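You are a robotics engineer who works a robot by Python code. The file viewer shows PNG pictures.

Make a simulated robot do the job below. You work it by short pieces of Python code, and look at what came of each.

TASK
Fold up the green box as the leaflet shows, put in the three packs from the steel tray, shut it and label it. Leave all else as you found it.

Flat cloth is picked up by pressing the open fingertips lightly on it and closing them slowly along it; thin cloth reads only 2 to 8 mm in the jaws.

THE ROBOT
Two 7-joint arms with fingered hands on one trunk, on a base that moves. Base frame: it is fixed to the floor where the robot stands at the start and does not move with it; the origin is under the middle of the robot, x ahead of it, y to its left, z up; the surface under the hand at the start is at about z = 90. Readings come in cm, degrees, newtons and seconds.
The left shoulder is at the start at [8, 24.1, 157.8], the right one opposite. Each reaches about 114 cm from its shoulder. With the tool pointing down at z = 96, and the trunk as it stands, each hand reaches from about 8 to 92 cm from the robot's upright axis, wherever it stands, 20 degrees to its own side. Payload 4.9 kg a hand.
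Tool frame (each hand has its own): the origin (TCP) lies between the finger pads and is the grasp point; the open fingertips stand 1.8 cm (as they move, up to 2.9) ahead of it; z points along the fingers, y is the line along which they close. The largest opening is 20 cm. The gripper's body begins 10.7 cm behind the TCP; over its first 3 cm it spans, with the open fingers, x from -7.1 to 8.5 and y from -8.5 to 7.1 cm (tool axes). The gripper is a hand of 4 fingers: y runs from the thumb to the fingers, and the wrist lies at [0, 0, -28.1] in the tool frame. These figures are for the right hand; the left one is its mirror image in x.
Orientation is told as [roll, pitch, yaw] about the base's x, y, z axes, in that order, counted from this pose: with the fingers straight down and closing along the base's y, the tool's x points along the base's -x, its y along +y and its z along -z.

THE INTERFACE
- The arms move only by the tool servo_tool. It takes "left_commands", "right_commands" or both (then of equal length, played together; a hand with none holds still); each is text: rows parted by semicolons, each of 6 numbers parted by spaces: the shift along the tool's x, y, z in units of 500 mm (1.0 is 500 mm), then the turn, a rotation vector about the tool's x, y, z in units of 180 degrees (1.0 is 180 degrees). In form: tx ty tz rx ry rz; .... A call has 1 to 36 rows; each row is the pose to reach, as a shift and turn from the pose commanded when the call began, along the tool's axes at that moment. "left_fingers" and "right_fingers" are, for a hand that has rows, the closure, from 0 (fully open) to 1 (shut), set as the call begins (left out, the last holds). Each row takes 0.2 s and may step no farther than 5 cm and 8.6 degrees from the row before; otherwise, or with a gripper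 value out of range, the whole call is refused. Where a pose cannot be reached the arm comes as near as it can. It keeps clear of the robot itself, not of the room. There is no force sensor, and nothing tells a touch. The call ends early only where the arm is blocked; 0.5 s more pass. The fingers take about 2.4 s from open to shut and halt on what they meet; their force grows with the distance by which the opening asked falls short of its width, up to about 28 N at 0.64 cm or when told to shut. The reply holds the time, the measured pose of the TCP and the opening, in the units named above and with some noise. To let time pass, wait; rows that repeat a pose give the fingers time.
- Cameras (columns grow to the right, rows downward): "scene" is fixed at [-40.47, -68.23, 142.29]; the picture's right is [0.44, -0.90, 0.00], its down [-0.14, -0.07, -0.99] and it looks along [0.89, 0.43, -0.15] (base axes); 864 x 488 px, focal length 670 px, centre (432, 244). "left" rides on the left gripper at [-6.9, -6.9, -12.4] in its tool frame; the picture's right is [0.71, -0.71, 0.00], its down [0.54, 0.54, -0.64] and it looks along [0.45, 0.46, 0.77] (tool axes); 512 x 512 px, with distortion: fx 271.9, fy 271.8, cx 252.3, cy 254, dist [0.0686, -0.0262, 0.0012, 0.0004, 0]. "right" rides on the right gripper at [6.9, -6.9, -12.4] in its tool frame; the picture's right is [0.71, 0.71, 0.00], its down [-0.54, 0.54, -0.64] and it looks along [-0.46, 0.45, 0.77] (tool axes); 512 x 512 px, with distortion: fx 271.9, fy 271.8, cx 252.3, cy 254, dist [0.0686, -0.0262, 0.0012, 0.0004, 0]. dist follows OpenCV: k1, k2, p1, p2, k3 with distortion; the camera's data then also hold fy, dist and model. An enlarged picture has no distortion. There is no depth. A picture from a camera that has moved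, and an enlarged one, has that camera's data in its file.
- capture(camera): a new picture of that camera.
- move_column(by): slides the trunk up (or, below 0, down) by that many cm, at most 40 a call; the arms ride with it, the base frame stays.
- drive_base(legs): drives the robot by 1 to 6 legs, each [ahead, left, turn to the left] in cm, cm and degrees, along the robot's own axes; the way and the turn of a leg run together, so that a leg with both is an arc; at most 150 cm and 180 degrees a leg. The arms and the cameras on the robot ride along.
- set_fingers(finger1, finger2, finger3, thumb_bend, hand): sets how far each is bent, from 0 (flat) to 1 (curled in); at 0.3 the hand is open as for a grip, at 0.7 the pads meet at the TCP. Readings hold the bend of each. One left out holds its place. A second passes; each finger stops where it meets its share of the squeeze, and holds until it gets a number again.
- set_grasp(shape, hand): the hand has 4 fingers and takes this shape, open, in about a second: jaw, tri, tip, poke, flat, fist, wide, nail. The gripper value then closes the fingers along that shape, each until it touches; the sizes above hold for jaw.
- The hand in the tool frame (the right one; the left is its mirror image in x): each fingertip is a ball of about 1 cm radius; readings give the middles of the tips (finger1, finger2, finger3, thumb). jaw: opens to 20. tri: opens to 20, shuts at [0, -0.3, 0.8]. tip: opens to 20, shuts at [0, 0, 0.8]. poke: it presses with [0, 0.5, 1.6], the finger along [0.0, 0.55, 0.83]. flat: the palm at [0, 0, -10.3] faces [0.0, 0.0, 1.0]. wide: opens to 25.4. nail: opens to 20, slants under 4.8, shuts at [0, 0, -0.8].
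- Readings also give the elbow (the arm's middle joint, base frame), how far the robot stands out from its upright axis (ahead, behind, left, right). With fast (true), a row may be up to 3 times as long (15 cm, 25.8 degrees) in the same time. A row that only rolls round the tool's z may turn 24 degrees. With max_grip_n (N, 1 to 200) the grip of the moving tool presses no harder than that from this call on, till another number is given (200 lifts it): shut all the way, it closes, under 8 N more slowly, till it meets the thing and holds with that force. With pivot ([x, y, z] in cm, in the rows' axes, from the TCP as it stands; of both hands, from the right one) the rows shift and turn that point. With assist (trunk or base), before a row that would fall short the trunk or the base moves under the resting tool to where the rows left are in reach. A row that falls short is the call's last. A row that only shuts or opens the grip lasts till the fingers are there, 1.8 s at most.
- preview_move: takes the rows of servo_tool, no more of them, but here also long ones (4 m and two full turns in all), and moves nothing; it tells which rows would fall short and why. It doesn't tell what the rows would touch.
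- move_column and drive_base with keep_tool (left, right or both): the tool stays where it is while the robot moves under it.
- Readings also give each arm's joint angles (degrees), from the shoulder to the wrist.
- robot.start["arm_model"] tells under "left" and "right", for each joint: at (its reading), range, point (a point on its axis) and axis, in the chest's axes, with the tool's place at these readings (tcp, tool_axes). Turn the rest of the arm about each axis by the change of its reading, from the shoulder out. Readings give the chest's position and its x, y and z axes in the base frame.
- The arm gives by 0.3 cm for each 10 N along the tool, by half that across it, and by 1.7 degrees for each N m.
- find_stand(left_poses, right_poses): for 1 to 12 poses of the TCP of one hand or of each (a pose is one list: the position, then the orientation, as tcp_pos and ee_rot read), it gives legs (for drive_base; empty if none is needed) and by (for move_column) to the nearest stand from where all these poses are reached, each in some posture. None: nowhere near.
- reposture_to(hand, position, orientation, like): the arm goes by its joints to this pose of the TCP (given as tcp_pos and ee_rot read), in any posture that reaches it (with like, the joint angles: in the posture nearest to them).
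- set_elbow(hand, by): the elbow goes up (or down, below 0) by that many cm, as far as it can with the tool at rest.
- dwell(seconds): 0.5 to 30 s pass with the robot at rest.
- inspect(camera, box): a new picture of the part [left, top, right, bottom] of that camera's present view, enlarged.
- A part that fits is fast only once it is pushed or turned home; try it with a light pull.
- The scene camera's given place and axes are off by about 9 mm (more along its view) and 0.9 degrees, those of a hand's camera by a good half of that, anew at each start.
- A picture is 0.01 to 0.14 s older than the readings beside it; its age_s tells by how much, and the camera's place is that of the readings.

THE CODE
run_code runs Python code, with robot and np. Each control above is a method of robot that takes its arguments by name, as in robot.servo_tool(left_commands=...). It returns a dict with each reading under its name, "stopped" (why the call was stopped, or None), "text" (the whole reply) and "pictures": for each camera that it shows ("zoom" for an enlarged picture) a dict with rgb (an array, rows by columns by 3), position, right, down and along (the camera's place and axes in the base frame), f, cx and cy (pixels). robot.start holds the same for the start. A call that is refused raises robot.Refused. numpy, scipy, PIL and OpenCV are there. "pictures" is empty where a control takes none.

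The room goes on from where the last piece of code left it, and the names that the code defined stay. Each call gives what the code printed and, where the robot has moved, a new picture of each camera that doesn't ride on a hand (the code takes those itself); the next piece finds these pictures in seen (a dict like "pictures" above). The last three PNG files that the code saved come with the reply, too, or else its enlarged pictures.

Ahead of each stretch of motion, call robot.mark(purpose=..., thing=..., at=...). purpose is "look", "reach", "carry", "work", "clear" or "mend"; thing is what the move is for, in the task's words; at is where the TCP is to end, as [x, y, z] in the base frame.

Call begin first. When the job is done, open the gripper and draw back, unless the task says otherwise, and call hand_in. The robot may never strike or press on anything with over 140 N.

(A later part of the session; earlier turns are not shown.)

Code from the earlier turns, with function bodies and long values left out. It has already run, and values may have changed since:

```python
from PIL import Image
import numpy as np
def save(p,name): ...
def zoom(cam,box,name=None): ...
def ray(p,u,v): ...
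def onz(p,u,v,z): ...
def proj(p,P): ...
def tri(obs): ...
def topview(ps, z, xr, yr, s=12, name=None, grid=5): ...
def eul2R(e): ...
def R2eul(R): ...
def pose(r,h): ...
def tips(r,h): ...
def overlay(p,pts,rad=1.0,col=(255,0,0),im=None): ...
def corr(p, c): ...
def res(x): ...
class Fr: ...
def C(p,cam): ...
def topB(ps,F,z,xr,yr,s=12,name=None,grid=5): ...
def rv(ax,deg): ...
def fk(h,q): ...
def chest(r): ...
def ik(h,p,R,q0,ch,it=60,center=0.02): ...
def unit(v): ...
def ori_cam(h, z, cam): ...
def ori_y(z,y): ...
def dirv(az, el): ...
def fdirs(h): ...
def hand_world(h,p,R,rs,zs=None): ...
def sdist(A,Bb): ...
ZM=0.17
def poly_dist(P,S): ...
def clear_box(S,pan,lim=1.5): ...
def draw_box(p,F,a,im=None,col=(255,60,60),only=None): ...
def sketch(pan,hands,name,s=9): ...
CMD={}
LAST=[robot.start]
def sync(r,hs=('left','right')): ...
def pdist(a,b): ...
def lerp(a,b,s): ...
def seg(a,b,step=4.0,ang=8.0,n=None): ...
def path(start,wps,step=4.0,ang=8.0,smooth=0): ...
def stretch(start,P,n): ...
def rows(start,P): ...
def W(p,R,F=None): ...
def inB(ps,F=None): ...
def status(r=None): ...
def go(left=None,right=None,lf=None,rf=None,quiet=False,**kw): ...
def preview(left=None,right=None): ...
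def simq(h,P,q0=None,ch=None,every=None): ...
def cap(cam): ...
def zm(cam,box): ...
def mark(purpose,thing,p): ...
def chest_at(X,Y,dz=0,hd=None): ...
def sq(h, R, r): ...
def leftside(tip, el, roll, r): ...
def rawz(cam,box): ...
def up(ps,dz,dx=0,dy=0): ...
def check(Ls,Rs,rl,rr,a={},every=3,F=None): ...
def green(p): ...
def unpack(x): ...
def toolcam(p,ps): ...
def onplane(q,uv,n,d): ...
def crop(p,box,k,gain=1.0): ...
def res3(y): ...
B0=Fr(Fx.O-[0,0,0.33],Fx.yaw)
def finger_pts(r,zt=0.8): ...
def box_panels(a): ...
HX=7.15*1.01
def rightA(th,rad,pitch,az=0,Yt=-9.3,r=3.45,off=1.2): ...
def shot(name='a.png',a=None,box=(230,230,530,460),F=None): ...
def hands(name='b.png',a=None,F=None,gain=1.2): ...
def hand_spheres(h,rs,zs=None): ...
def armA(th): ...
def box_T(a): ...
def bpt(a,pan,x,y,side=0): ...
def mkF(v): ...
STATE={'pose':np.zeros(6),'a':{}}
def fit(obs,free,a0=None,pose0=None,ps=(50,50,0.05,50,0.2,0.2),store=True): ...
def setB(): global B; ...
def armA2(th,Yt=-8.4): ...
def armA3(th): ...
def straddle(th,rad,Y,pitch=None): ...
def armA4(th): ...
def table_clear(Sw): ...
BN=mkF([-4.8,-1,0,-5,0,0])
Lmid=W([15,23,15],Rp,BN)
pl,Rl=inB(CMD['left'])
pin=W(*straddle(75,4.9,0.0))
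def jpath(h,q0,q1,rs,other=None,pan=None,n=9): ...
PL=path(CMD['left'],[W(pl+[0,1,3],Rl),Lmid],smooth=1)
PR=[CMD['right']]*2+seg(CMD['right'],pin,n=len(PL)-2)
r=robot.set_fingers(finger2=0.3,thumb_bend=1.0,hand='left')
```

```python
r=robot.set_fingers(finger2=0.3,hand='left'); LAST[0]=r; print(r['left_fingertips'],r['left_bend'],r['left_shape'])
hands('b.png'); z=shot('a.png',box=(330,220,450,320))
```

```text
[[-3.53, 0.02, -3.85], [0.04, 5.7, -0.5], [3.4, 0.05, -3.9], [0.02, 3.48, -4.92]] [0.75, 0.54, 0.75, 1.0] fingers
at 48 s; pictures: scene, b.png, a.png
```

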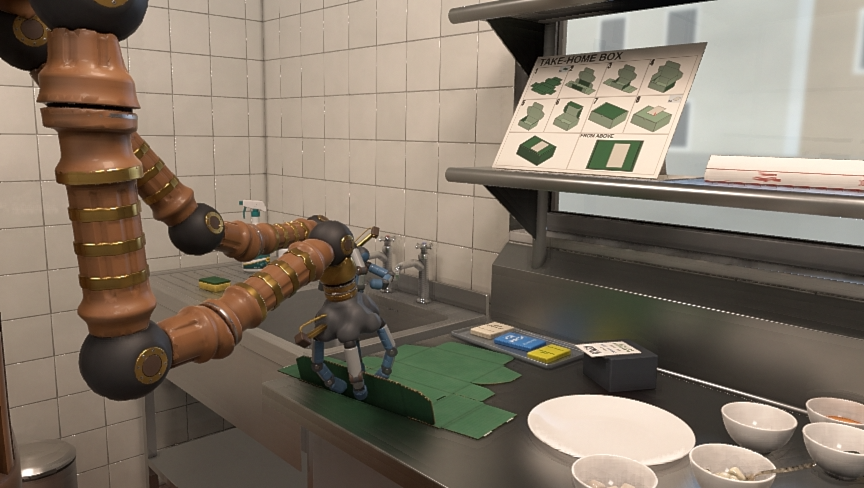

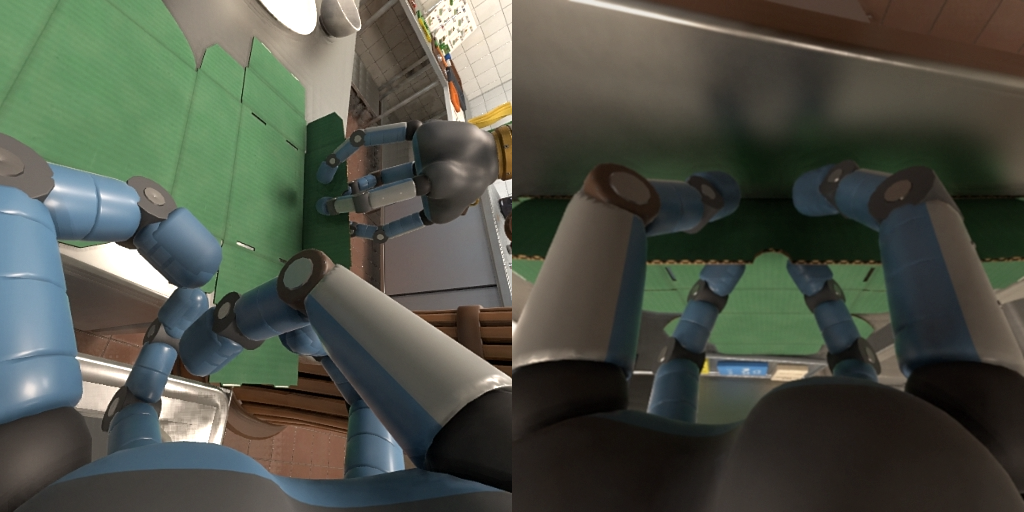

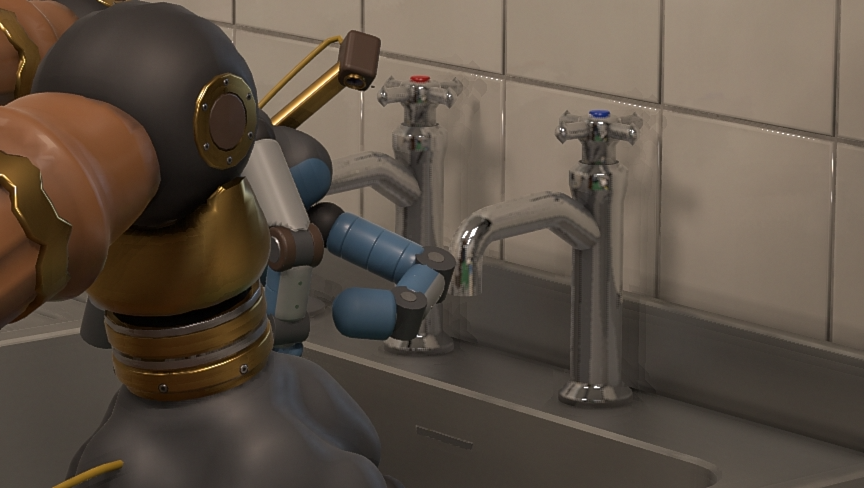

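```python
mark('carry','green box',W(*straddle(45,4.9,0),BN)[0])
r=go(right=[CMD['right']],rf=1.0,max_grip_n=16); print(r['right_fingertips'],r['left_fingertips'],r['left_bend'])
v0=np.array(STATE['pose']); v0[[2,4,5]]=0; v1=np.array([-4.8,-1,0,-5,0,0.])
PR=[W(*straddle(75,4.9,0),mkF(v0+(v1-v0)*s)) for s in (0.08,0.25,0.45,0.65,0.83,0.95,1)]+[W(*straddle(t,4.9,0),BN) for t in(69,62,55,49,46)]
print([np.round(pdist(a,b),1) for a,b in zip([CMD['right']]+PR,PR)]); simq('right',PR,every=3); preview(right=PR)
z=shot('a.png',a={'f':75},box=(270,300,540,460))
```

```text
left B [14.33 18.57 15.01] err [-0.07 -0.04  0.01] [0.15 0.17 0.1 ] w 3.48 q [-3.9, 33.1, 37.0, 60.6, 42.1, -114.5, 75.4] bend [0.75, 0.37, 0.75, 1.0]
right B [-8.7  -0.11  5.59] err [-0.01 -0.11 -0.09] [-0.05  0.4  -0.17] w 0.3 q [-7.4, -2.2, -13.5, 111.5, -2.1, -94.6, -39.7] bend [0.7, 0.69, 0.69, 0.7]
t 50.5 stopped None
[[1.05, -0.01, 0.8], [-0.05, 1.36, 0.79], [-1.32, 0.14, 0.76], [-0.07, -0.96, 0.79]] [[-3.53, 0.02, -3.85], [0.0, 9.32, 1.05], [3.4, 0.05, -3.9], [0.02, 3.48, -4.92]] [0.75, 0.37, 0.75, 1.0]
[array([0.8, 1.7]), array([1.6, 3.5]), array([1.8, 4.1]), array([1.8, 4.1]), array([1.6, 3.7]), array([1. , 2.5]), array([0.4, 1. ]), array([0.6, 6. ]), array([0.7, 7. ]), array([0.7, 7. ]), array([0.6, 6. ]), array([0.3, 3. ])]
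  right 0 [ -8.  -3. -14. 111.  -3. -94. -38.] 0.0 0.0 elbow [-57.  -4.  23.]
  right 3 [-10.  -7. -17. 115.  -8. -95. -21.] 0.0 0.0 elbow [-60.  -3.  23.]
  right 6 [-11.  -9. -20. 117. -12. -96. -11.] 0.0 0.0 elbow [-62.  -3.  23.]
  right 9 [-16. -21. -22. 119. -31. -73.  -3.] 0.0 0.0 elbow [-71.  -3.  25.]
  right 11 [-17. -25. -23. 117. -42. -62.   5.] 0.0 0.0 elbow [-75.  -3.  26.]
every row is in reach
right fingertips at the last pose, as now bent (base frame): [[56.4, 7.7, 92.9], [57.5, 7.1, 94.1], [56.6, 5.7, 94.1], [55.6, 6.4, 93.0]]
at 50 s; pictures: scene, a.png
```

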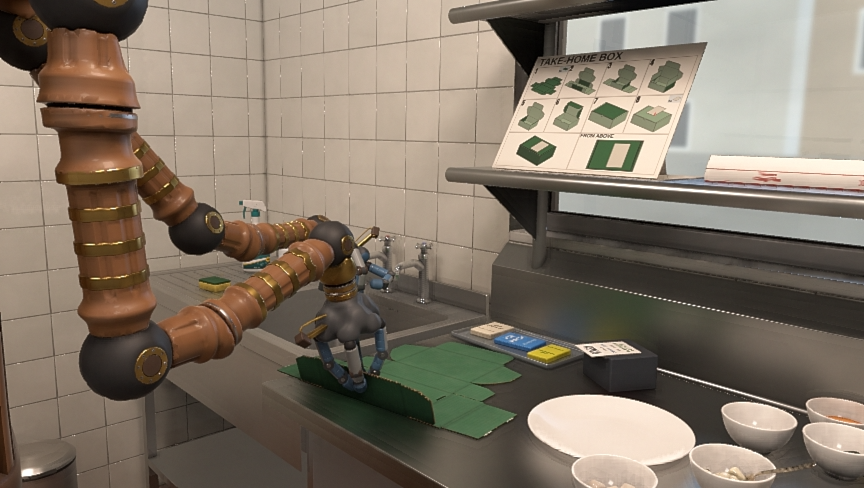

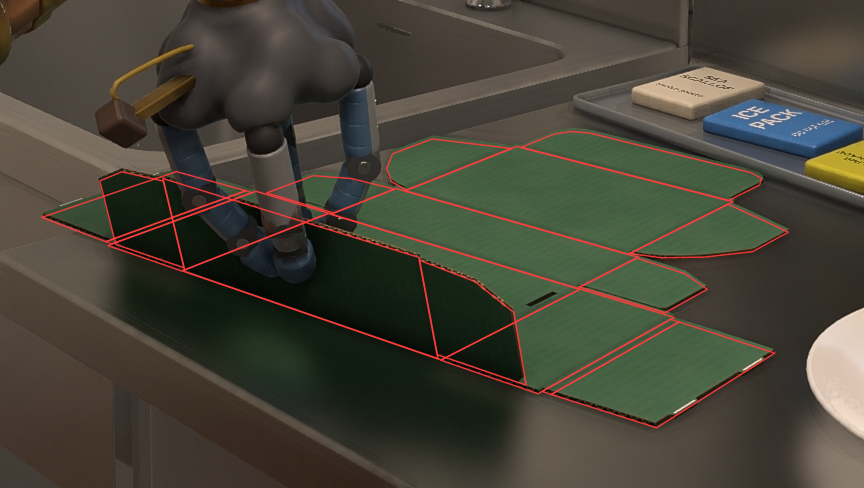

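```python
r=go(right=PR); print(r['right_fingertips'],r['left_fingertips'],r['left_bend'])
FT=mkF([-4.8,-1,0,-5,0,0]); 
def tipF(F,g):
    G=Fr(F.O,F.yaw); G.R=F.R@rv([0,1,0],-g); h=np.array([-HX,0,0]); G.O=F.w(h)-G.R@h; return G
Z1=shot('a.png',a={'f':58},box=(240,280,540,460),F=tipF(BN,12)); ps=hands('b.png',{'f':58},F=tipF(BN,12))
```

```text
left B [14.31 18.56 15.01] err [-0.09 -0.05  0.01] [0.15 0.17 0.1 ] w 3.44 q [-3.7, 33.2, 36.9, 60.2, 42.0, -114.3, 75.3] bend [0.75, 0.3, 0.75, 1.0]
right B [-18.19   6.1    4.46] err [ 0.04 -0.26  0.19] [0.09 0.14 0.01] w 0.33 q [-16.5, -25.8, -23.6, 117.5, -42.2, -62.2, 5.0] bend [0.7, 0.69, 0.69, 0.7]
t 53.3 stopped None
[[1.05, -0.01, 0.8], [-0.05, 1.36, 0.79], [-1.17, 0.19, 0.83], [-0.07, -0.96, 0.79]] [[-3.53, 0.02, -3.85], [0.02, 11.01, 0.79], [3.4, 0.05, -3.9], [0.02, 3.48, -4.92]] [0.75, 0.3, 0.75, 1.0]
at 53 s; pictures: scene, a.png, b.png
```

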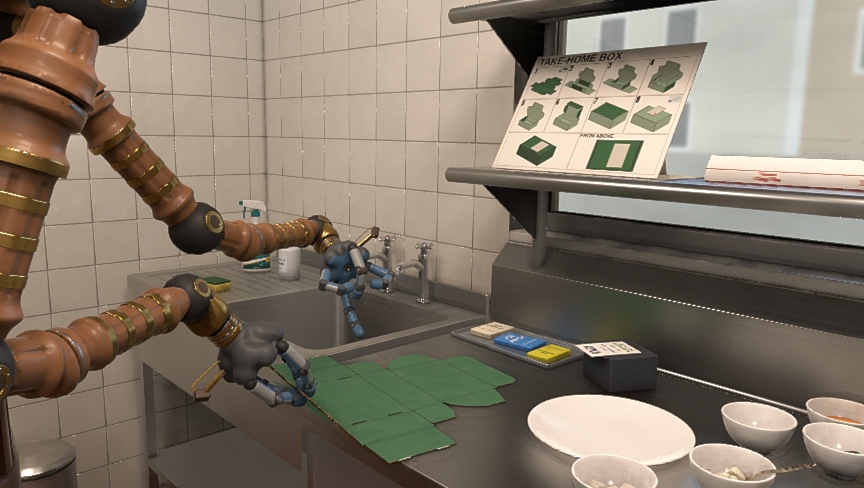

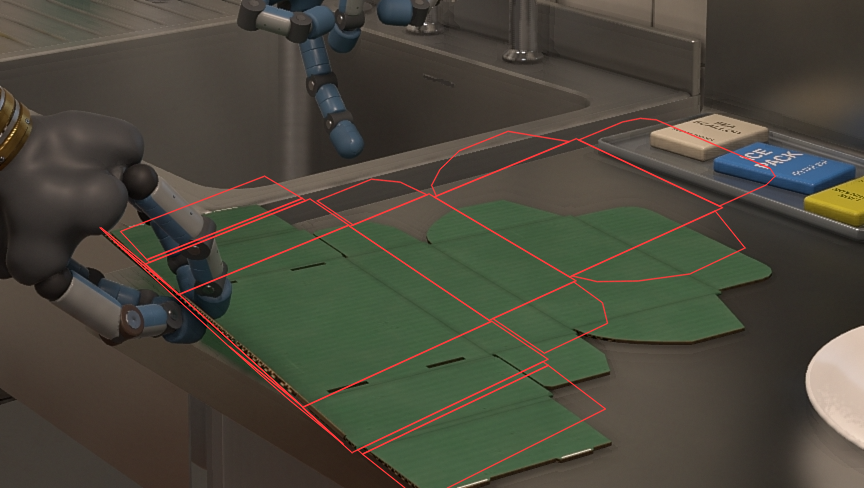

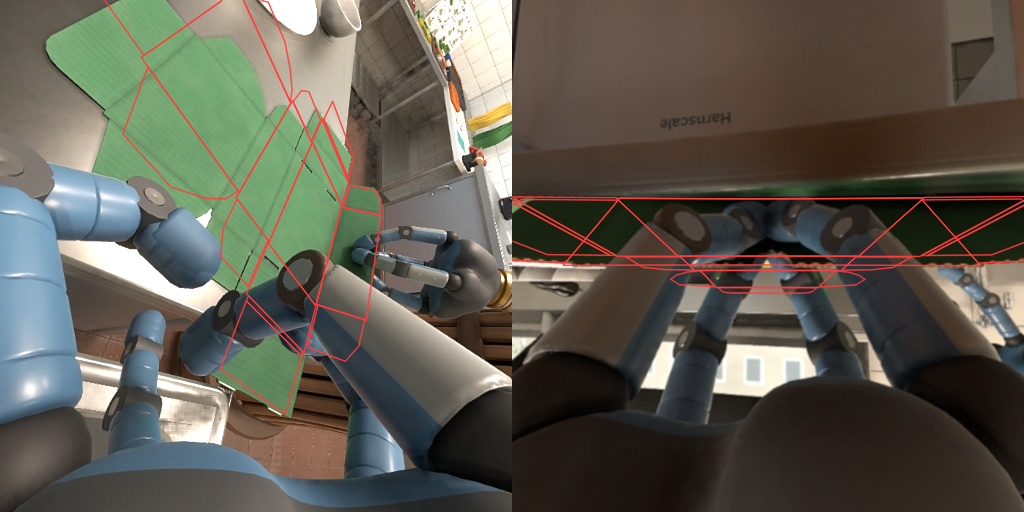

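```python
HOOK=np.array([[5.5,-11],[9.3,-5.4],[5.7,-3.7],[3.45,-3.9]]); CURL=np.array([[5.5,-11],[2.2,-5.0],[-1.7,-3.5],[-3.5,-4.9]]); FLAT=np.array([[5.5,-11],[5.6,-4.3],[5.7,-0.5],[5.7,1.9]])
POKE=np.array([[5.5,-11],[3.0,-4.7],[1.3,-1.4],[0,0.62]])
def hand_spheres(h,rs,zs=None):
    S=[]; rs=rs if isinstance(rs,(list,tuple)) else [rs]*4
    for dv,r in zip(fdirs(h),rs):
        P={'hook':HOOK,'curl':CURL,'flat':FLAT,'poke':POKE}[r] if isinstance(r,str) else finger_pts(r); P3=P[:,:1]*dv+P[:,1:]*np.array([0,0,1.])
        for a,b,n,rad in((0,1,6,1.35),(1,2,4,1.3),(2,3,3,1.2)):
            for s in np.arange(n)/n: S.append(np.r_[P3[a]*(1-s)+P3[b]*s,rad])
        S.append(np.r_[P3[3],1.15]); S.append(np.r_[dv*4.2+[0,0,-13.6],2.9])
    for z,r in((-14.8,4.3),(-19,3.3),(-22,3.3),(-25,3.5),(-28.1,4.3)): S.append([0,0,z,r])
    s=1 if h=='right' else -1
    S.append([7.3*s,-7.3,-13.2,1.8]); S.append([5.5*s,-5.5,-14.5,1.5])
    return np.array(S)
PT=['hook',11,'hook','curl']
def pointer(tip,az,el,roll=0,tp=(0,11,0.8)):
    R=rv(dirv(az,el),roll)@ori_y(dirv(az,el),dirv(az,el+90)); return np.array(tip,float)-R@np.array(tp),R
def backtip(th,rad,Y=9.3,off=1.3):
    t=np.radians(th); return np.array([HX+rad*np.cos(t)+off*np.sin(t),Y,ZM+0.15+rad*np.sin(t)-off*np.cos(t)])
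def armB(th): return pointer(backtip(th,np.interp(th,[20,110],[7.9,6.2])),-88,np.interp(th,[20,40,60,110],[-5,-14,-22,-22]))
B=BN; STATE['pose']=np.array([-4.8,-1,0,-5,0,0.])
def stradhold(r=6.5,Y=3.9,pitch=87,z=1.65):
    R=ori_cam('right',dirv(0,pitch),dirv(0,pitch+90)); fw=-dirv(0,pitch+90)
    return np.array([-9.05+r*2**.5,Y,z])-fw*r/2**.5-R[:,2]*0.8,R
Lpre=pointer([14.9,22,1.9],-88,-5); Lin=pointer([14.9,9.3,1.9],-88,-5)
check([W(*Lpre)],[CMD['right']],PT,1.2,{'f':46})
for th in(21,30,45,60,75,90,100,108): print(th,end=' '); check([W(*armB(th))],[W(*stradhold())],PT,6.5,{'f':70,'b':th})
for dz in(0,-6,-10):
    ch=chest(LAST[0]); ch=(ch[0]+[0,0,dz],ch[1]); print('dz',dz)
    P=path(CMD['left'],[W(*Lpre),W(*Lin)]+[W(*armB(t)) for t in(30,45,60,90,108)]); simq('left',P,ch=ch,every=4)
    simq('right',seg(CMD['right'],W(*stradhold())),ch=ch,every=20)
```

```text
0 hh 27.5 tabL 0.7 tabR 2.7 L {} R {'front': -0.5}
21 0 hh 5.7 tabL 0.7 tabR 0.0 L {'back': -0.0, 'lid': -0.2, 'ebL': -0.2, 'dL': -0.3} R {'base': 0.2, 'front': -0.2, 'efL': 0.2}
30 0 hh 6.3 tabL 1.6 tabR 0.0 L {'back': -0.0, 'lid': -0.1, 'ebL': -0.1, 'dL': -0.1} R {'base': 0.2, 'front': -0.2, 'efL': 0.2}
45 0 hh 7.1 tabL 2.8 tabR 0.0 L {'back': -0.1, 'lid': -0.1, 'ebL': -0.0, 'dL': -0.3} R {'base': 0.2, 'front': -0.2, 'efL': 0.2}
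60 0 hh 7.5 tabL 0.9 tabR 0.0 L {'back': -0.1, 'lid': -0.1, 'ebL': -0.0, 'dL': -0.0} R {'base': 0.2, 'front': -0.2, 'efL': 0.2}
75 0 hh 6.2 tabL 1.7 tabR 0.0 L {'back': -0.0, 'lid': -0.0, 'ebL': -0.3, 'dL': -0.6} R {'base': 0.2, 'front': -0.2, 'efL': 0.2}
90 0 hh 4.4 tabL 2.0 tabR 0.0 L {'back': -0.1, 'lid': 0.1, 'ebL': -0.5, 'dL': -0.3} R {'base': 0.2, 'front': -0.2, 'efL': 0.2}
100 0 hh 3.3 tabL 1.9 tabR 0.0 L {'back': -0.2, 'lid': 0.2, 'ebL': -0.6, 'dL': 0.1} R {'base': 0.2, 'front': -0.2, 'efL': 0.2}
108 0 hh 2.5 tabL 1.7 tabR 0.0 L {'back': -0.2, 'lid': 0.3, 'ebL': -0.7, 'dL': -0.3} R {'base': 0.2, 'front': -0.2, 'lid': 1.1, 'tuck': 0.8, 'efL': 0.2, 'dL': 1.5}
dz 0
  left 0 [  12.   34.   10.   47.   63. -107.   75.] 0.0 0.0 elbow [-23.  33.  33.]
  left 4 [  20.   43.  -20.   16.  101. -104.   58.] 2.1 3.0 elbow [-19.  36.  38.]
  left 8 [  10.   47.  -37.    4.  125. -103.   50.] 1.3 1.8 elbow [-16.  31.  40.]
  left 12 [   9.   44.  -47.    2.  143. -115.   46.] 3.2 3.9 elbow [-17.  29.  38.]
  right 0 [-15. -21. -24. 117. -33. -70.  -1.] 0.0 0.0 elbow [-58. -27.  25.]
  right 5 [  -8.    5.  -23.  100.    0. -102.   -8.] 0.0 0.0 elbow [-38. -21.  24.]
dz -6
  left 0 [  18.   32.   -1.   59.   72. -108.   85.] 0.0 0.0 elbow [-25.  34.  26.]
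  left 4 [  17.   52.  -53.    2.  135. -108.   53.] 0.1 0.2 elbow [-15.  34.  37.]
  left 8 [   5.   53.  -45.    2.  136. -109.   49.] 5.5 10.2 elbow [-13.  28.  38.]
  left 12 [  -9.   59.  -43.    2.  148. -115.   38.] 25.6 28.9 elbow [-11.  18.  42.]
  right 0 [-15. -20. -25. 124. -33. -78.  -4.] 0.0 0.0 elbow [-57. -27.  19.]
  right 5 [  -7.    7.  -26.  106.    1. -110.   -7.] 0.0 0.0 elbow [-37. -21.  18.]
dz -10
  left 0 [  21.   32.   -6.   65.   77. -108.   92.] 0.0 0.0 elbow [-26.  35.  22.]
  left 4 [ 32.  41. -46.  39. 122. -98.  73.] 0.0 0.0 elbow [-24.  40.  26.]
  left 8 [ 28.  34. -43.  48. 123. -92.  76.] 0.0 0.0 elbow [-26.  37.  23.]
  left 12 [ 38.  22. -42.  62. 126. -98.  81.] 0.0 0.0 elbow [-34.  35.  18.]
  right 0 [-14. -19. -27. 129. -33. -83.  -6.] 0.0 0.0 elbow [-56. -26.  15.]
  right 5 [  -0.    9.  -33.  110.    4. -115.   -5.] 0.2 0.5 elbow [-35. -21.  15.]
at 53 s; pictures: none, as the robot has not moved
```

```python
def lifted(s):
    p,R=straddle(46+(60-46)*s,4.9,0); Rr=rv([1,0,0],10*s); return Rr@p+[0,0,6*s],Rr@R
PR=[W(*lifted(s)) for s in(0.12,0.35,0.6,0.82,0.95,1)]
PL=seg(CMD['left'],W(*up(Lpre,9.3,0,1.0)),n=6)
check(PL,PR,PT,1.2,None,every=2); simq('left',PL,every=2); preview(PL,PR)
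mark('carry','green box',PR[-1][0])
r=go(PL,PR)
Z1=shot('a.png',box=(240,260,540,460)); ps=hands('b.png')
```

```text
0 hh 27.2 tabL 5.1 tabR 3.4 L {} R {}
2 hh 27.8 tabL 6.6 tabR 6.3 L {} R {}
4 hh 28.5 tabL 8.8 tabR 8.5 L {} R {}
5 hh 28.9 tabL 10.0 tabR 8.8 L {} R {}
  left 0 [  14.   32.    6.   54.   64. -107.   79.] 0.0 0.0 elbow [-24.  33.  33.]
  left 2 [  30.   37.  -27.   46.   94. -101.   78.] 0.0 0.0 elbow [-25.  39.  35.]
  left 4 [  33.   43.  -45.   35.  117. -100.   71.] 0.0 0.0 elbow [-23.  42.  38.]
  left 5 [  32.   47.  -55.   28.  131. -102.   66.] 0.0 0.0 elbow [-21.  42.  39.]
every row is in reach
left fingertips at the last pose, as now bent (base frame): [[96.0, 16.0, 111.5], [90.1, 12.9, 100.9], [90.0, 19.5, 111.5], [93.3, 18.4, 107.9]]
right fingertips at the last pose, as now bent (base frame): [[56.7, 6.7, 99.9], [57.9, 5.8, 100.7], [57.1, 4.5, 100.5], [56.0, 5.4, 99.6]]
left B [14.83 24.68 22.08] err [-0.01 -0.08 -0.01] [-0.01  0.4  -0.1 ] w 3.48 q [16.0, 39.8, 9.8, 32.8, 80.5, -115.4, 72.8] bend [0.75, 0.3, 0.75, 1.0]
right B [-9.96 -0.88 11.18] err [0.11 0.01 0.15] [-0.36 -0.15 -0.17] w 0.4 q [-13.2, -21.8, -17.9, 130.5, -16.0, -79.2, -10.0] bend [0.7, 0.69, 0.69, 0.7]
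t 55.0 stopped None
at 55 s; pictures: scene, a.png, b.png
```

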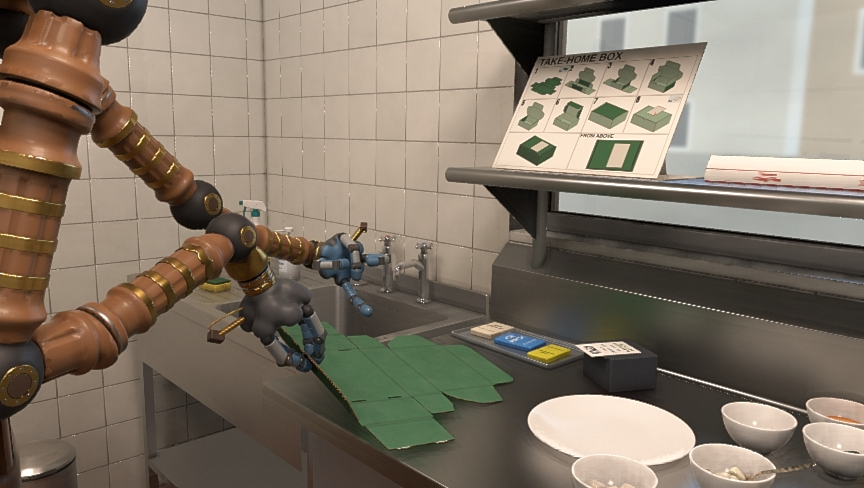

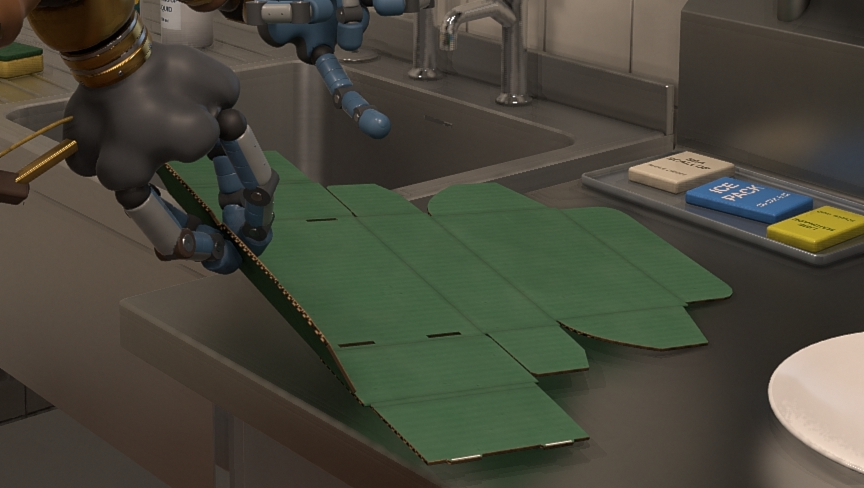

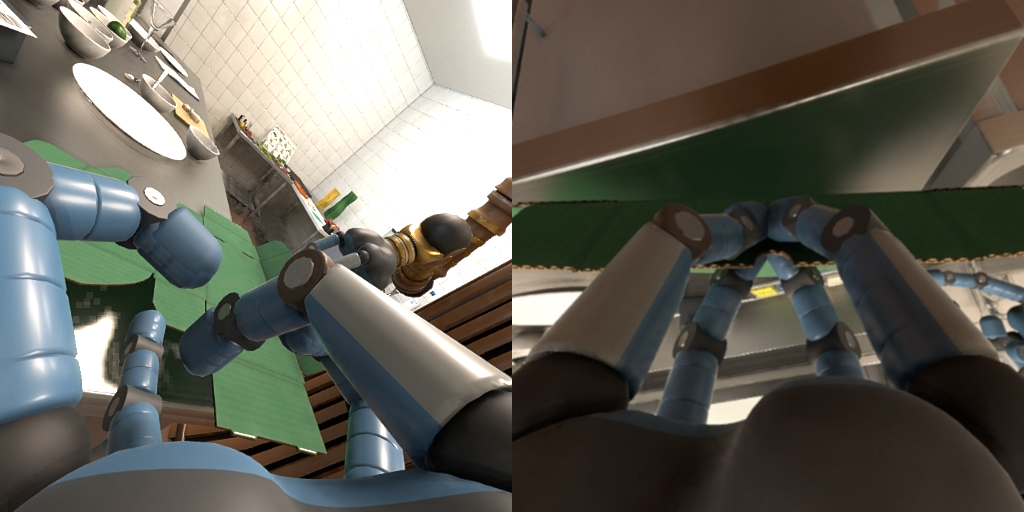

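```python
obs=[(Z1,(428,461),'iR',-6.5,-26.2,1),(Z1,(588,437),'iR',6.5,-26.2,1),(Z1,(356,344),'base',-3.75,-10.6,1),(Z1,(444,335),'base',3.75,-10.6,1),(Z1,(322,219),'base',3.75,10.6,1),(Z1,(356,216),'base',7.3,11.1,1),(Z1,(488,334),'base',7.3,-11.1,1),(Z1,(588,369),'ebR',12.5,-17.6,1),(Z1,(707,343),'dR',25.2,-16.4,1),(Z1,(496,182),'dL',25.2,16.4,1),(Z1,(687,302),'lid',28.1,-10.05,1),(Z1,(560,322),'lid',14.5,-10.05,1),(Z1,(429,214),'lid',14.5,10.05,1),(Z1,(375,184),'ebL',12.5,17.6,1),
(ps[0],(326,453),'iL',-6.5,26.2,1),(ps[0],(216,430),'iL',6.5,26.2,1),(ps[0],(155,322),'ebL',12.5,17.6,1),(ps[0],(205,206),'iR',6.5,-26.2,1)]
F,a=fit(obs,['b','l','oL','oR','ebL'],{'f':55},pose0=[-4.8,-1,5,-5,6,10],ps=(50,50,50,50,50,50),store=False)
for nm,pt in(('lid crease L',('back',14.35,10.9)),('ear tip',('ebL',12.5,17.6)),('dust',('dL',17.3,14.4)),('back mid',('back',14.35,0)),('back crease L',('base',7.15,11))): print(nm,B.b(F.w(bpt(a,*pt,-1))))
Image.fromarray(draw_box(Z1,F,a)).save('a.png')
```

```text
pose [-4.72 -0.41  5.22 -2.84  7.33  8.46] {'b': (np.float64(-0.0), np.float64(1.3)), 'l': (np.float64(2.1), np.float64(1.7)), 'oL': (np.float64(1.9), np.float64(0.9)), 'oR': (np.float64(0.1), np.float64(0.5)), 'ebL': (np.float64(0.6), np.float64(1.5))} res mm [0.6 0.4 0.4 0.4 0.4 0.6 1.5 0.1 0.4 0.5 0.9 4.2 4.  0.8 0.1 4.1 3.3 3.1]
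lid crease L [14.19 12.02  4.99]
ear tip [12.22 18.64  6.29]
dust [17.09 15.62  5.23]
back mid [14.39  1.13  3.39]
back crease L [ 6.98 11.85  5.94]
at 55 s; pictures: a.png
```

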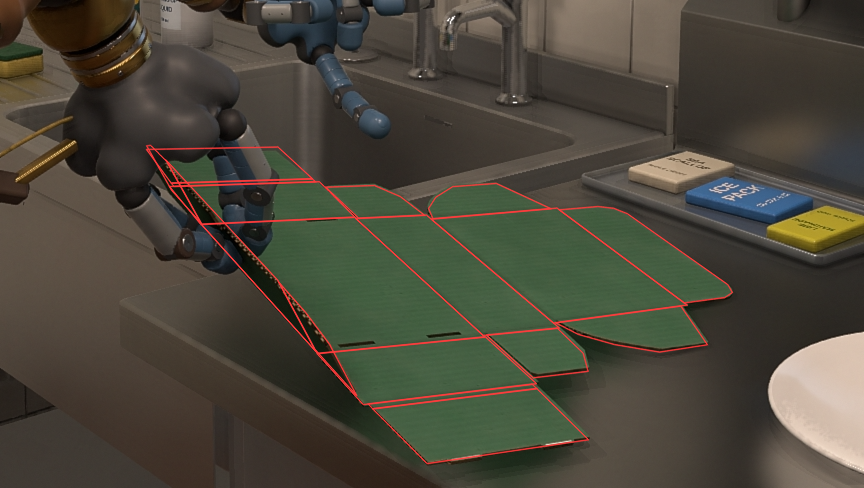

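```python
mark('reach','back wall of the green box',W(*Lin)[0])
r=robot.move_column(by=-9,keep_tool='right'); LAST[0]=r; print(r['stopped']); CMD['left']=pose(r,'left'); status(r); print(B.b(tips(r,'left')),r['chest position'])
Lin=pointer([14.9,9.9,2.0],-88,-5)
PL=seg(CMD['left'],W(*Lin),step=3.3); simq('left',PL,every=1)
preview(PL+[W(*armB(t)) for t in(25,30,36,45,55,65,75,90,100,108)])
ps=hands('b.png',dict(a),F=F)
```

```text
None
left B [14.72 24.74 13.02] err [0. 0. 0.] [0. 0. 0.] w 3.48 q [16.1, 39.7, 9.4, 32.9, 80.8, -115.3, 72.8] bend [0.75, 0.3, 0.75, 1.0]
right B [-9.91 -0.89 11.23] err [ 0.16 -0.    0.2 ] [-0.44 -0.22 -0.17] w 0.4 q [-13.2, -16.4, -20.4, 140.1, -16.4, -94.1, -11.3] bend [0.7, 0.69, 0.69, 0.7]
t 57.1 stopped None
[[18.12 28.69 12.64]
 [14.69 22.99  2.12]
 [11.2  28.5  12.65]
 [14.52 29.33  9.12]] [18.22, 29.39, 148.87]
  left 0 [  22.   38.  -14.   37.   99. -107.   75.] 0.0 0.0 elbow [-22.  37.  26.]
  left 1 [  24.   35.  -24.   42.  106. -102.   76.] 0.0 0.0 elbow [-24.  36.  25.]
  left 2 [ 23.  33. -26.  45. 107. -99.  77.] 0.0 0.0 elbow [-25.  35.  24.]
  left 3 [ 21.  32. -25.  48. 107. -96.  78.] 0.0 0.0 elbow [-25.  34.  23.]
every row is in reach
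left fingertips at the last pose, as now bent (base frame): [[83.2, 11.3, 104.9], [75.9, 5.7, 96.4], [77.2, 14.7, 104.8], [80.0, 12.7, 101.2]]
at 57 s; pictures: scene, b.png
```

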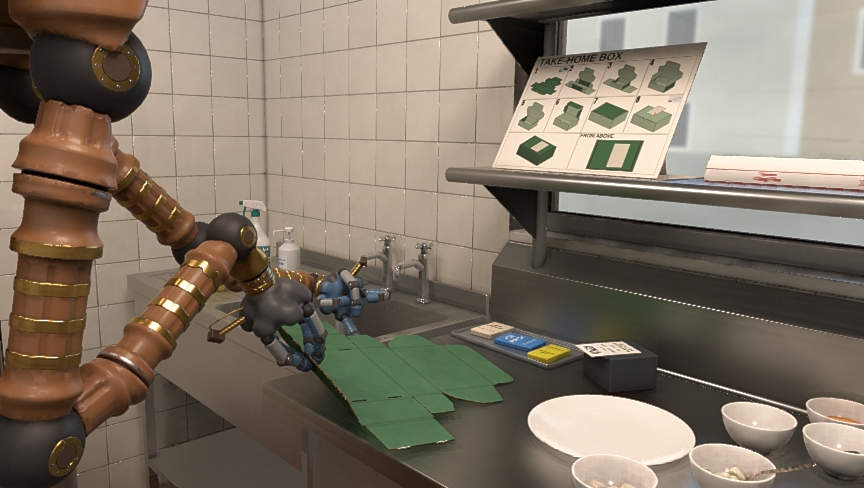

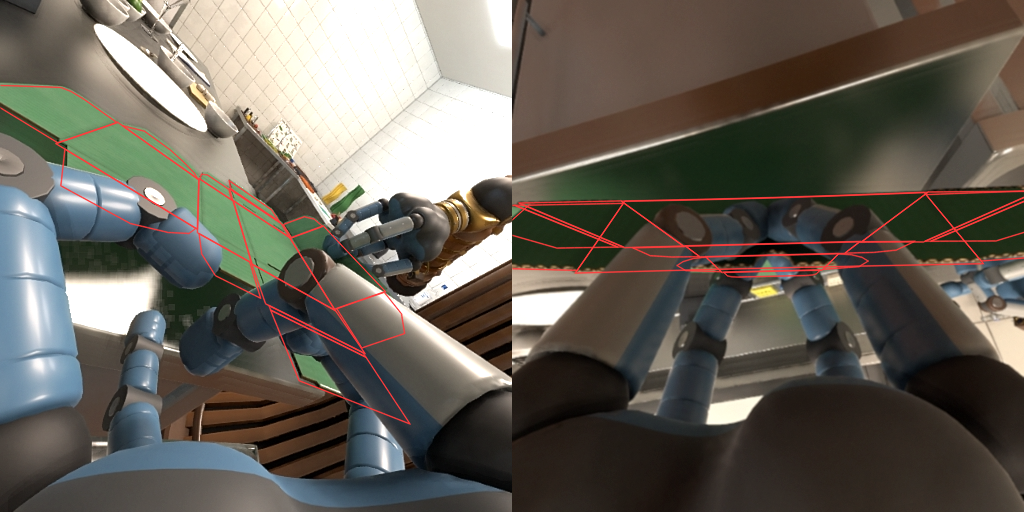

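```python
def lifted2(s):
    p,R=straddle(62,4.9,0); Rr=rv([1,0,0],10*s); return Rr@p+[0,0,6*s+0.1*(1-s)],Rr@R
PR=[CMD['right']]*3+[W(*lifted2(s)) for s in(0.9,0.65,0.4,0.18,0.05,0)]
r=go(PL,PR)
Z1=shot('a.png',box=(240,260,540,460)); ps=hands('b.png')
```

```text
left B [14.84 11.52 12.86] err [-0.   -0.14 -0.03] [-0.2  -0.11 -0.1 ] w 3.48 q [2.6, 30.0, 11.8, 49.6, 86.3, -106.1, 79.8] bend [0.75, 0.3, 0.75, 1.0]
right B [-9.76 -0.08  5.36] err [ 0.14 -0.08  0.05] [0.06 0.06 0.05] w 0.36 q [-15.5, -13.8, -22.8, 130.4, -23.7, -94.9, -9.7] bend [0.7, 0.69, 0.69, 0.7]
t 59.4 stopped None
at 60 s; pictures: scene, a.png, b.png
```

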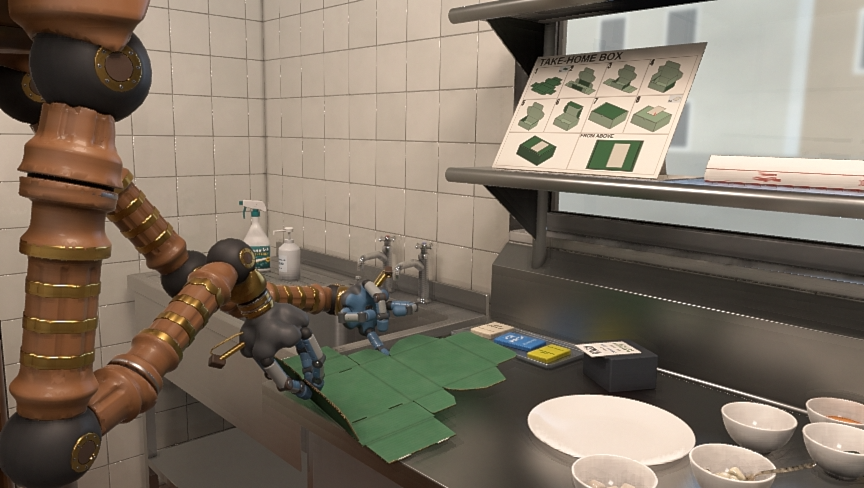

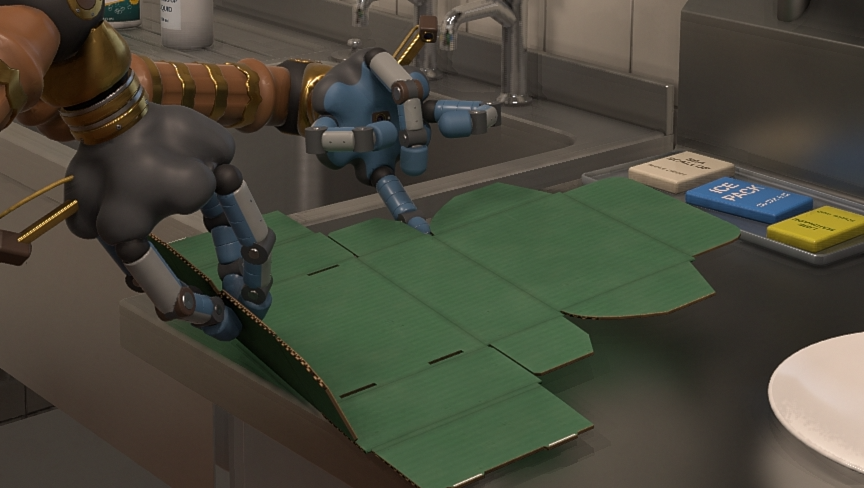

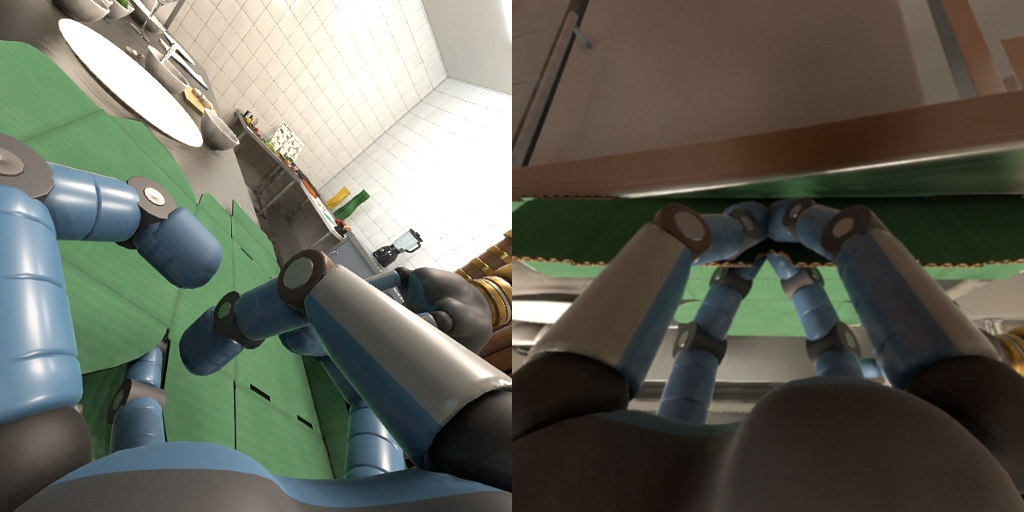

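```python
obs=[(Z1,(593,427),'iR',6.5,-26.2,1),(Z1,(358,390),'base',-3.75,-10.6,1),(Z1,(446,357),'base',3.75,-10.6,1),(Z1,(324,269),'base',3.75,10.6,1),(Z1,(356,256),'base',7.3,11.1,1),(Z1,(489,345),'base',7.3,-11.1,1),(Z1,(593,351),'ebR',12.5,-17.6,1),(Z1,(715,293),'dR',25.2,-16.4,1),(Z1,(499,182),'dL',25.2,16.4,1),(Z1,(689,258),'lid',28.1,-10.05,1),(Z1,(277,211),'iL',6.5,26.2,1),
(ps[0],(260,392),'base',3.75,10.6,1),(ps[0],(305,422),'base',-3.75,10.6,1),(ps[0],(236,380),'base',7.3,11.1,1),(ps[0],(247,253),'base',3.75,-10.6,1)]
F,a=fit(obs,['b','l','oL','oR'],{'f':65},pose0=[-4.8,-1,1,-5,-8,1],ps=(50,50,50,50,50,50),store=False)
for nm,pt in(('lid crease L',('back',14.35,10.9)),('front hinge L',('base',-7.15,11)),('front hinge R',('base',-7.15,-11))): print(nm,B.b(F.w(bpt(a,*pt,-1))))
print(F.b(tips(LAST[0],'left')[1]))
Image.fromarray(draw_box(Z1,F,a)).save('a.png')
```

```text
pose [-5.03 -1.09  1.46 -4.05 -7.06  0.74] {'b': (np.float64(1.7), np.float64(1.8)), 'l': (np.float64(-1.5), np.float64(2.1)), 'oL': (np.float64(-0.8), np.float64(0.6)), 'oR': (np.float64(-0.4), np.float64(0.6))} res mm [0.5 1.4 0.8 1.6 0.8 0.6 0.  0.6 1.1 4.5 0.2 0.8 2.9 1.9 1.6]
lid crease L [13.94 11.13  3.61]
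front hinge L [-7.59 10.88  0.73]
front hinge R [ -7.19 -11.33   0.44]
[15.22  9.57 -1.5 ]
at 60 s; pictures: a.png
```

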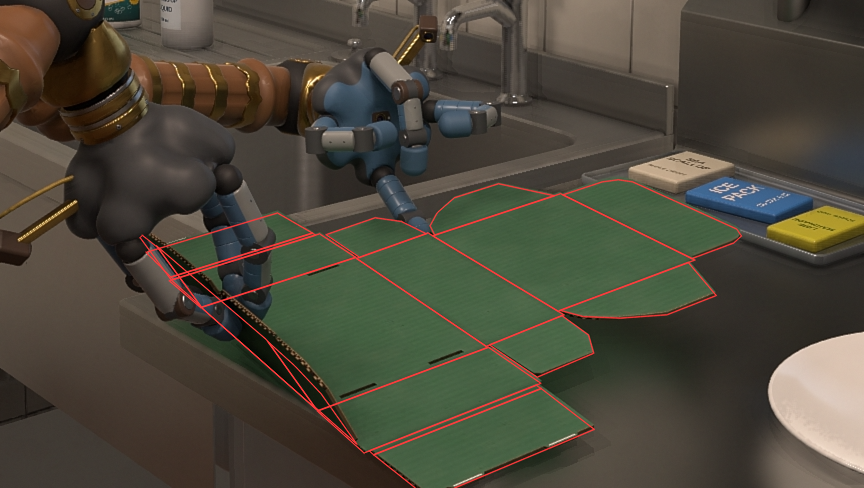

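```python
STATE['pose']=np.array([-5.2,-1.1,0,-4.05,0,0.]); STATE['a']={'f':70}; setB()
def stradhold(r=6.5,Y=3.5,pitch=90,z=1.7,X=-9.05):
    R=ori_cam('right',dirv(0,pitch),dirv(0,pitch+90)); fw=-dirv(0,pitch+90)
    return np.array([X,Y,z])+fw*r/2**.5-R[:,2]*0.8,R
def armB(th): return pointer(backtip(th,np.interp(th,[20,128],[7.9,5.7]),Y=9.5),np.interp(th,[20,70,128],[-88,-92,-93]),np.interp(th,[20,40,60,100,128],[-5,-14,-22,-22,-10]))
rp=lambda th:np.interp(th,[85,122],[90,42])
for th in(24,45,60,75,85,95,105,115,122,128): print(th,end=' '); check([W(*armB(th))],[W(*stradhold(pitch=rp(th)))],PT,6.5,{'f':70,'b':th})
p0,R0_=inB(CMD['right']); H1=stradhold(Y=2.5,pitch=82,z=4.3,X=-11.4); H2=stradhold(Y=3.5,pitch=89,z=2.4,X=-9.6); H3=stradhold(z=1.3)
PR=[CMD['right']]+seg(CMD['right'],W(*H1),n=6)+seg(W(*H1),W(*H2),n=2)+seg(W(*H2),W(*H3),n=2)
check([CMD['left']],PR,PT,lambda i:min(6.5,1.2+0.84*(i+1)),{'f':62},every=1); simq('right',PR,every=3); preview(right=PR)
```

```text
24 0 hh 6.3 tabL 1.0 tabR 0.6 L {'back': -0.0, 'lid': -0.1, 'ebL': -0.1, 'dL': -0.2} R {'base': 0.2, 'front': -0.6, 'efL': 0.2}
45 0 hh 7.8 tabL 2.8 tabR 0.6 L {'back': -0.1, 'lid': -0.1, 'ebL': 0.1, 'dL': -0.4} R {'base': 0.2, 'front': -0.6, 'efL': 0.2}
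60 0 hh 7.6 tabL 0.9 tabR 0.6 L {'back': -0.1, 'lid': -0.1, 'ebL': 0.2, 'dL': 0.0} R {'base': 0.2, 'front': -0.6, 'efL': 0.2}
75 0 hh 5.9 tabL 1.6 tabR 0.6 L {'back': -0.0, 'lid': 0.0, 'ebL': 0.1, 'dL': -0.9} R {'base': 0.2, 'front': -0.6, 'efL': 0.2}
85 0 hh 4.7 tabL 1.8 tabR 0.6 L {'back': -0.0, 'lid': 0.1, 'ebL': 0.0, 'dL': -0.3} R {'base': 0.2, 'front': -0.6, 'efL': 0.2}
95 0 hh 5.5 tabL 1.9 tabR 0.5 L {'back': -0.0, 'lid': 0.2, 'ebL': -0.1, 'dL': 0.4} R {'base': 1.1, 'front': -0.1, 'efL': 1.1}
105 0 hh 5.5 tabL 2.8 tabR 0.5 L {'back': -0.1, 'lid': 0.3, 'ebL': -0.2, 'dL': -0.1} R {'base': 1.1, 'front': -0.1}
115 0 hh 5.7 tabL 4.5 tabR 0.6 L {'back': -0.0, 'lid': 0.5, 'ebL': -0.1, 'dL': -0.7} R {'base': 1.1, 'front': -0.1}
122 0 hh 6.2 tabL 4.3 tabR 0.6 L {'back': -0.0, 'lid': 0.6, 'ebL': -0.1, 'dL': -0.4} R {'base': 1.1, 'front': -0.1}
128 0 hh 5.6 tabL 4.1 tabR 0.6 L {'back': 0.0, 'lid': 0.7, 'ebL': -0.0, 'dL': 0.1} R {'base': 1.1, 'front': -0.1, 'lid': 0.6, 'tuck': 1.4, 'dL': 0.6}
0 hh 15.5 tabL 0.8 tabR 3.1 L {'back': 0.7, 'lid': 0.5, 'ebL': 0.8, 'dL': 0.4} R {'front': -0.3}
1 hh 14.1 tabL 0.8 tabR 3.0 L {'back': 0.7, 'lid': 0.5, 'ebL': 0.8, 'dL': 0.4} R {'front': -0.0}
2 hh 12.7 tabL 0.8 tabR 3.0 L {'back': 0.7, 'lid': 0.5, 'ebL': 0.8, 'dL': 0.4} R {'front': 0.2}
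3 hh 11.4 tabL 0.8 tabR 3.0 L {'back': 0.7, 'lid': 0.5, 'ebL': 0.8, 'dL': 0.4} R {'front': 0.4}
4 hh 10.2 tabL 0.8 tabR 3.2 L {'back': 0.7, 'lid': 0.5, 'ebL': 0.8, 'dL': 0.4} R {'front': 0.6}
5 hh 9.0 tabL 0.8 tabR 3.3 L {'back': 0.7, 'lid': 0.5, 'ebL': 0.8, 'dL': 0.4} R {'front': 0.6}
6 hh 8.1 tabL 0.8 tabR 3.5 L {'back': 0.7, 'lid': 0.5, 'ebL': 0.8, 'dL': 0.4} R {'front': 0.2}
7 hh 7.1 tabL 0.8 tabR 2.3 L {'back': 0.7, 'lid': 0.5, 'ebL': 0.8, 'dL': 0.4} R {'front': -0.4, 'efL': 1.3}
8 hh 6.5 tabL 0.8 tabR 1.2 L {'back': 0.7, 'lid': 0.5, 'ebL': 0.8, 'dL': 0.4} R {'base': 1.1, 'front': -1.2, 'efL': 0.3}
9 hh 6.6 tabL 0.8 tabR 0.7 L {'back': 0.7, 'lid': 0.5, 'ebL': 0.8, 'dL': 0.4} R {'base': 0.5, 'front': -1.2, 'efL': 0.1}
10 hh 6.8 tabL 0.8 tabR 0.1 L {'back': 0.7, 'lid': 0.5, 'ebL': 0.8, 'dL': 0.4} R {'base': -0.2, 'front': -1.4, 'efL': -0.1}
  right 0 [-15. -14. -23. 130. -24. -95. -10.] 0.0 0.0 elbow [-52. -24.  15.]
  right 3 [  -1.   -6.  -33.  126.  -15. -106.  -12.] 0.0 0.0 elbow [-47. -21.  14.]
  right 6 [   1.    3.  -34.  120.   -3. -115.   -9.] 0.6 1.3 elbow [-40. -21.  15.]
  right 9 [  37.   34.  -89.  110.   35. -107.   23.] 0.0 0.0 elbow [-22. -33.  22.]
  right 10 [  36.   42.  -95.  109.   43. -100.   30.] 0.0 0.0 elbow [-18. -35.  26.]
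every row is in reach
right fingertips at the last pose, as now bent (base frame): [[62.9, 7.6, 91.1], [64.4, 6.8, 91.1], [63.5, 5.3, 91.1], [62.2, 6.3, 91.2]]
at 60 s; pictures: scene
```

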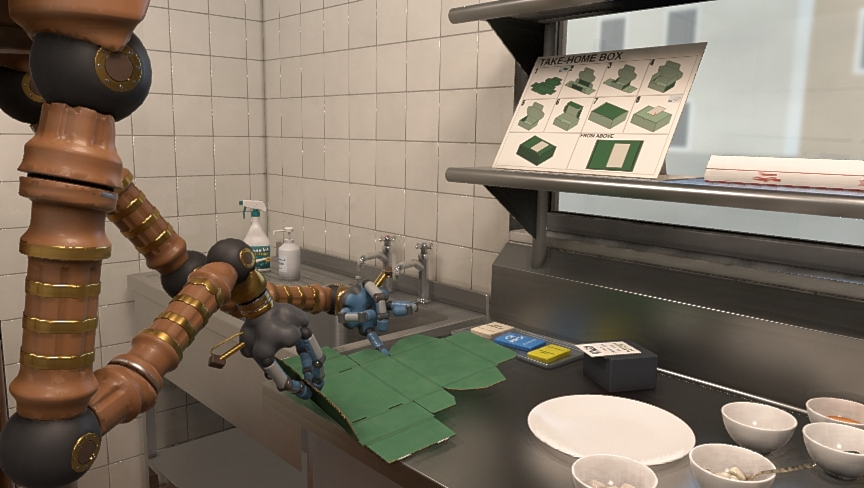

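```python
mark('reach','floor of the green box, to hold it down',PR[-1][0])
r=go(right=PR,rf=1-11/20); print(B.b(tips(r,'right')),r['right_fingertips'])
def armB(th): return pointer(backtip(th,np.interp(th,[20,50,128],[7.9,7.0,5.6]),Y=np.interp(th,[25,55],[9.7,10.3])),np.interp(th,[20,70,128],[-88,-91,-93]),np.interp(th,[20,40,55,72,112,128],[-5,-14,-19,-25,-23,-13]))
for th in(45,55,60,65,70,75,80,85,95,105,110,115,122,128): print(th,end=' '); check([W(*armB(th))],[W(*stradhold(pitch=rp(th)))],PT,6.5,{'f':80,'b':th})
Z1=shot('a.png',a={'f':80,'b':22},box=(240,260,540,460)); ps=hands('b.png',{'f':80,'b':22})
```

```text
left B [15.41 11.43 12.83] err [-0.01 -0.11 -0.06] [-0.29 -0.31 -0.1 ] w 3.48 q [2.7, 30.1, 11.8, 49.2, 86.2, -106.1, 79.4] bend [0.75, 0.29, 0.75, 1.0]
right B [-4.46  3.61  2.66] err [-0.    0.11  0.56] [-0.14 -0.71 -0.15] w 10.83 q [-88.7, 17.8, 70.2, 109.9, -18.7, -114.2, -28.9] bend [0.48, 0.5, 0.49, 0.48]
t 67.5 stopped None
[[-9.01  8.22  1.75]
 [-0.26  8.01  1.96]
 [-0.08 -1.    2.  ]
 [-9.01 -1.01  1.85]] [[6.49, 0.01, 0.84], [0.17, 6.07, 0.74], [-6.35, -0.15, 0.72], [-0.06, -6.5, 0.76]]
45 0 hh 8.0 tabL 2.7 tabR 0.6 L {'back': -0.1, 'lid': -0.1, 'ebL': -0.0, 'dL': -0.1} R {'base': 0.2, 'front': 0.2, 'efL': 1.1}
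55 0 hh 8.1 tabL 1.9 tabR 0.6 L {'back': -0.1, 'lid': -0.1, 'ebL': -0.0, 'dL': 0.0} R {'base': 0.2, 'front': 0.2, 'efL': 1.1}
60 0 hh 7.6 tabL 1.3 tabR 0.6 L {'back': -0.1, 'lid': -0.0, 'ebL': 0.0, 'dL': 0.0} R {'base': 0.2, 'front': 0.2, 'efL': 1.1}
65 0 hh 7.0 tabL 0.7 tabR 0.6 L {'back': -0.1, 'lid': 0.0, 'ebL': 0.0, 'dL': 0.1} R {'base': 0.2, 'front': 0.2, 'efL': 1.1}
70 0 hh 6.4 tabL -0.0 tabR 0.6 L {'back': -0.1, 'lid': 0.1, 'ebL': 0.0, 'dL': 0.1} R {'base': 0.2, 'front': 0.2, 'efL': 1.1}
75 0 hh 5.9 tabL -0.2 tabR 0.6 L {'back': -0.0, 'lid': 0.1, 'ebL': 0.0, 'dL': 0.2} R {'base': 0.2, 'front': 0.2, 'efL': 1.1}
80 0 hh 5.3 tabL 0.1 tabR 0.6 L {'back': -0.0, 'lid': 0.1, 'ebL': -0.0, 'dL': 0.2} R {'base': 0.2, 'front': 0.2, 'efL': 1.1}
85 0 hh 4.7 tabL 0.4 tabR 0.6 L {'back': -0.0, 'lid': 0.2, 'ebL': -0.0, 'dL': 0.3} R {'base': 0.2, 'front': 0.2, 'efL': 1.1}
95 0 hh 5.6 tabL 0.7 tabR 0.5 L {'back': -0.0, 'lid': 0.3, 'ebL': -0.1, 'dL': 0.4} R {'base': 1.1, 'front': 0.2}
105 0 hh 5.7 tabL 0.8 tabR 0.5 L {'back': -0.1, 'lid': 0.4, 'ebL': -0.2, 'dL': 0.6} R {'base': 1.1, 'front': 0.2}
110 0 hh 5.7 tabL 0.8 tabR 0.6 L {'back': -0.1, 'lid': 0.5, 'ebL': -0.3, 'dL': 0.7} R {'base': 1.1, 'front': 0.2}
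115 0 hh 5.9 tabL 1.7 tabR 0.6 L {'back': -0.1, 'lid': 0.6, 'ebL': -0.3, 'dL': 0.7} R {'base': 1.1, 'front': 0.2}
122 0 hh 6.6 tabL 3.8 tabR 0.6 L {'back': -0.0, 'lid': 0.7, 'ebL': -0.2, 'dL': 0.7} R {'base': 1.1, 'front': 0.2}
128 0 hh 6.2 tabL 3.9 tabR 0.6 L {'back': 0.0, 'lid': 0.8, 'ebL': -0.1, 'dL': 0.9} R {'base': 1.1, 'front': 0.2, 'lid': 0.6, 'tuck': 1.4, 'dL': 0.6}
at 67 s; pictures: scene, a.png, b.png
```

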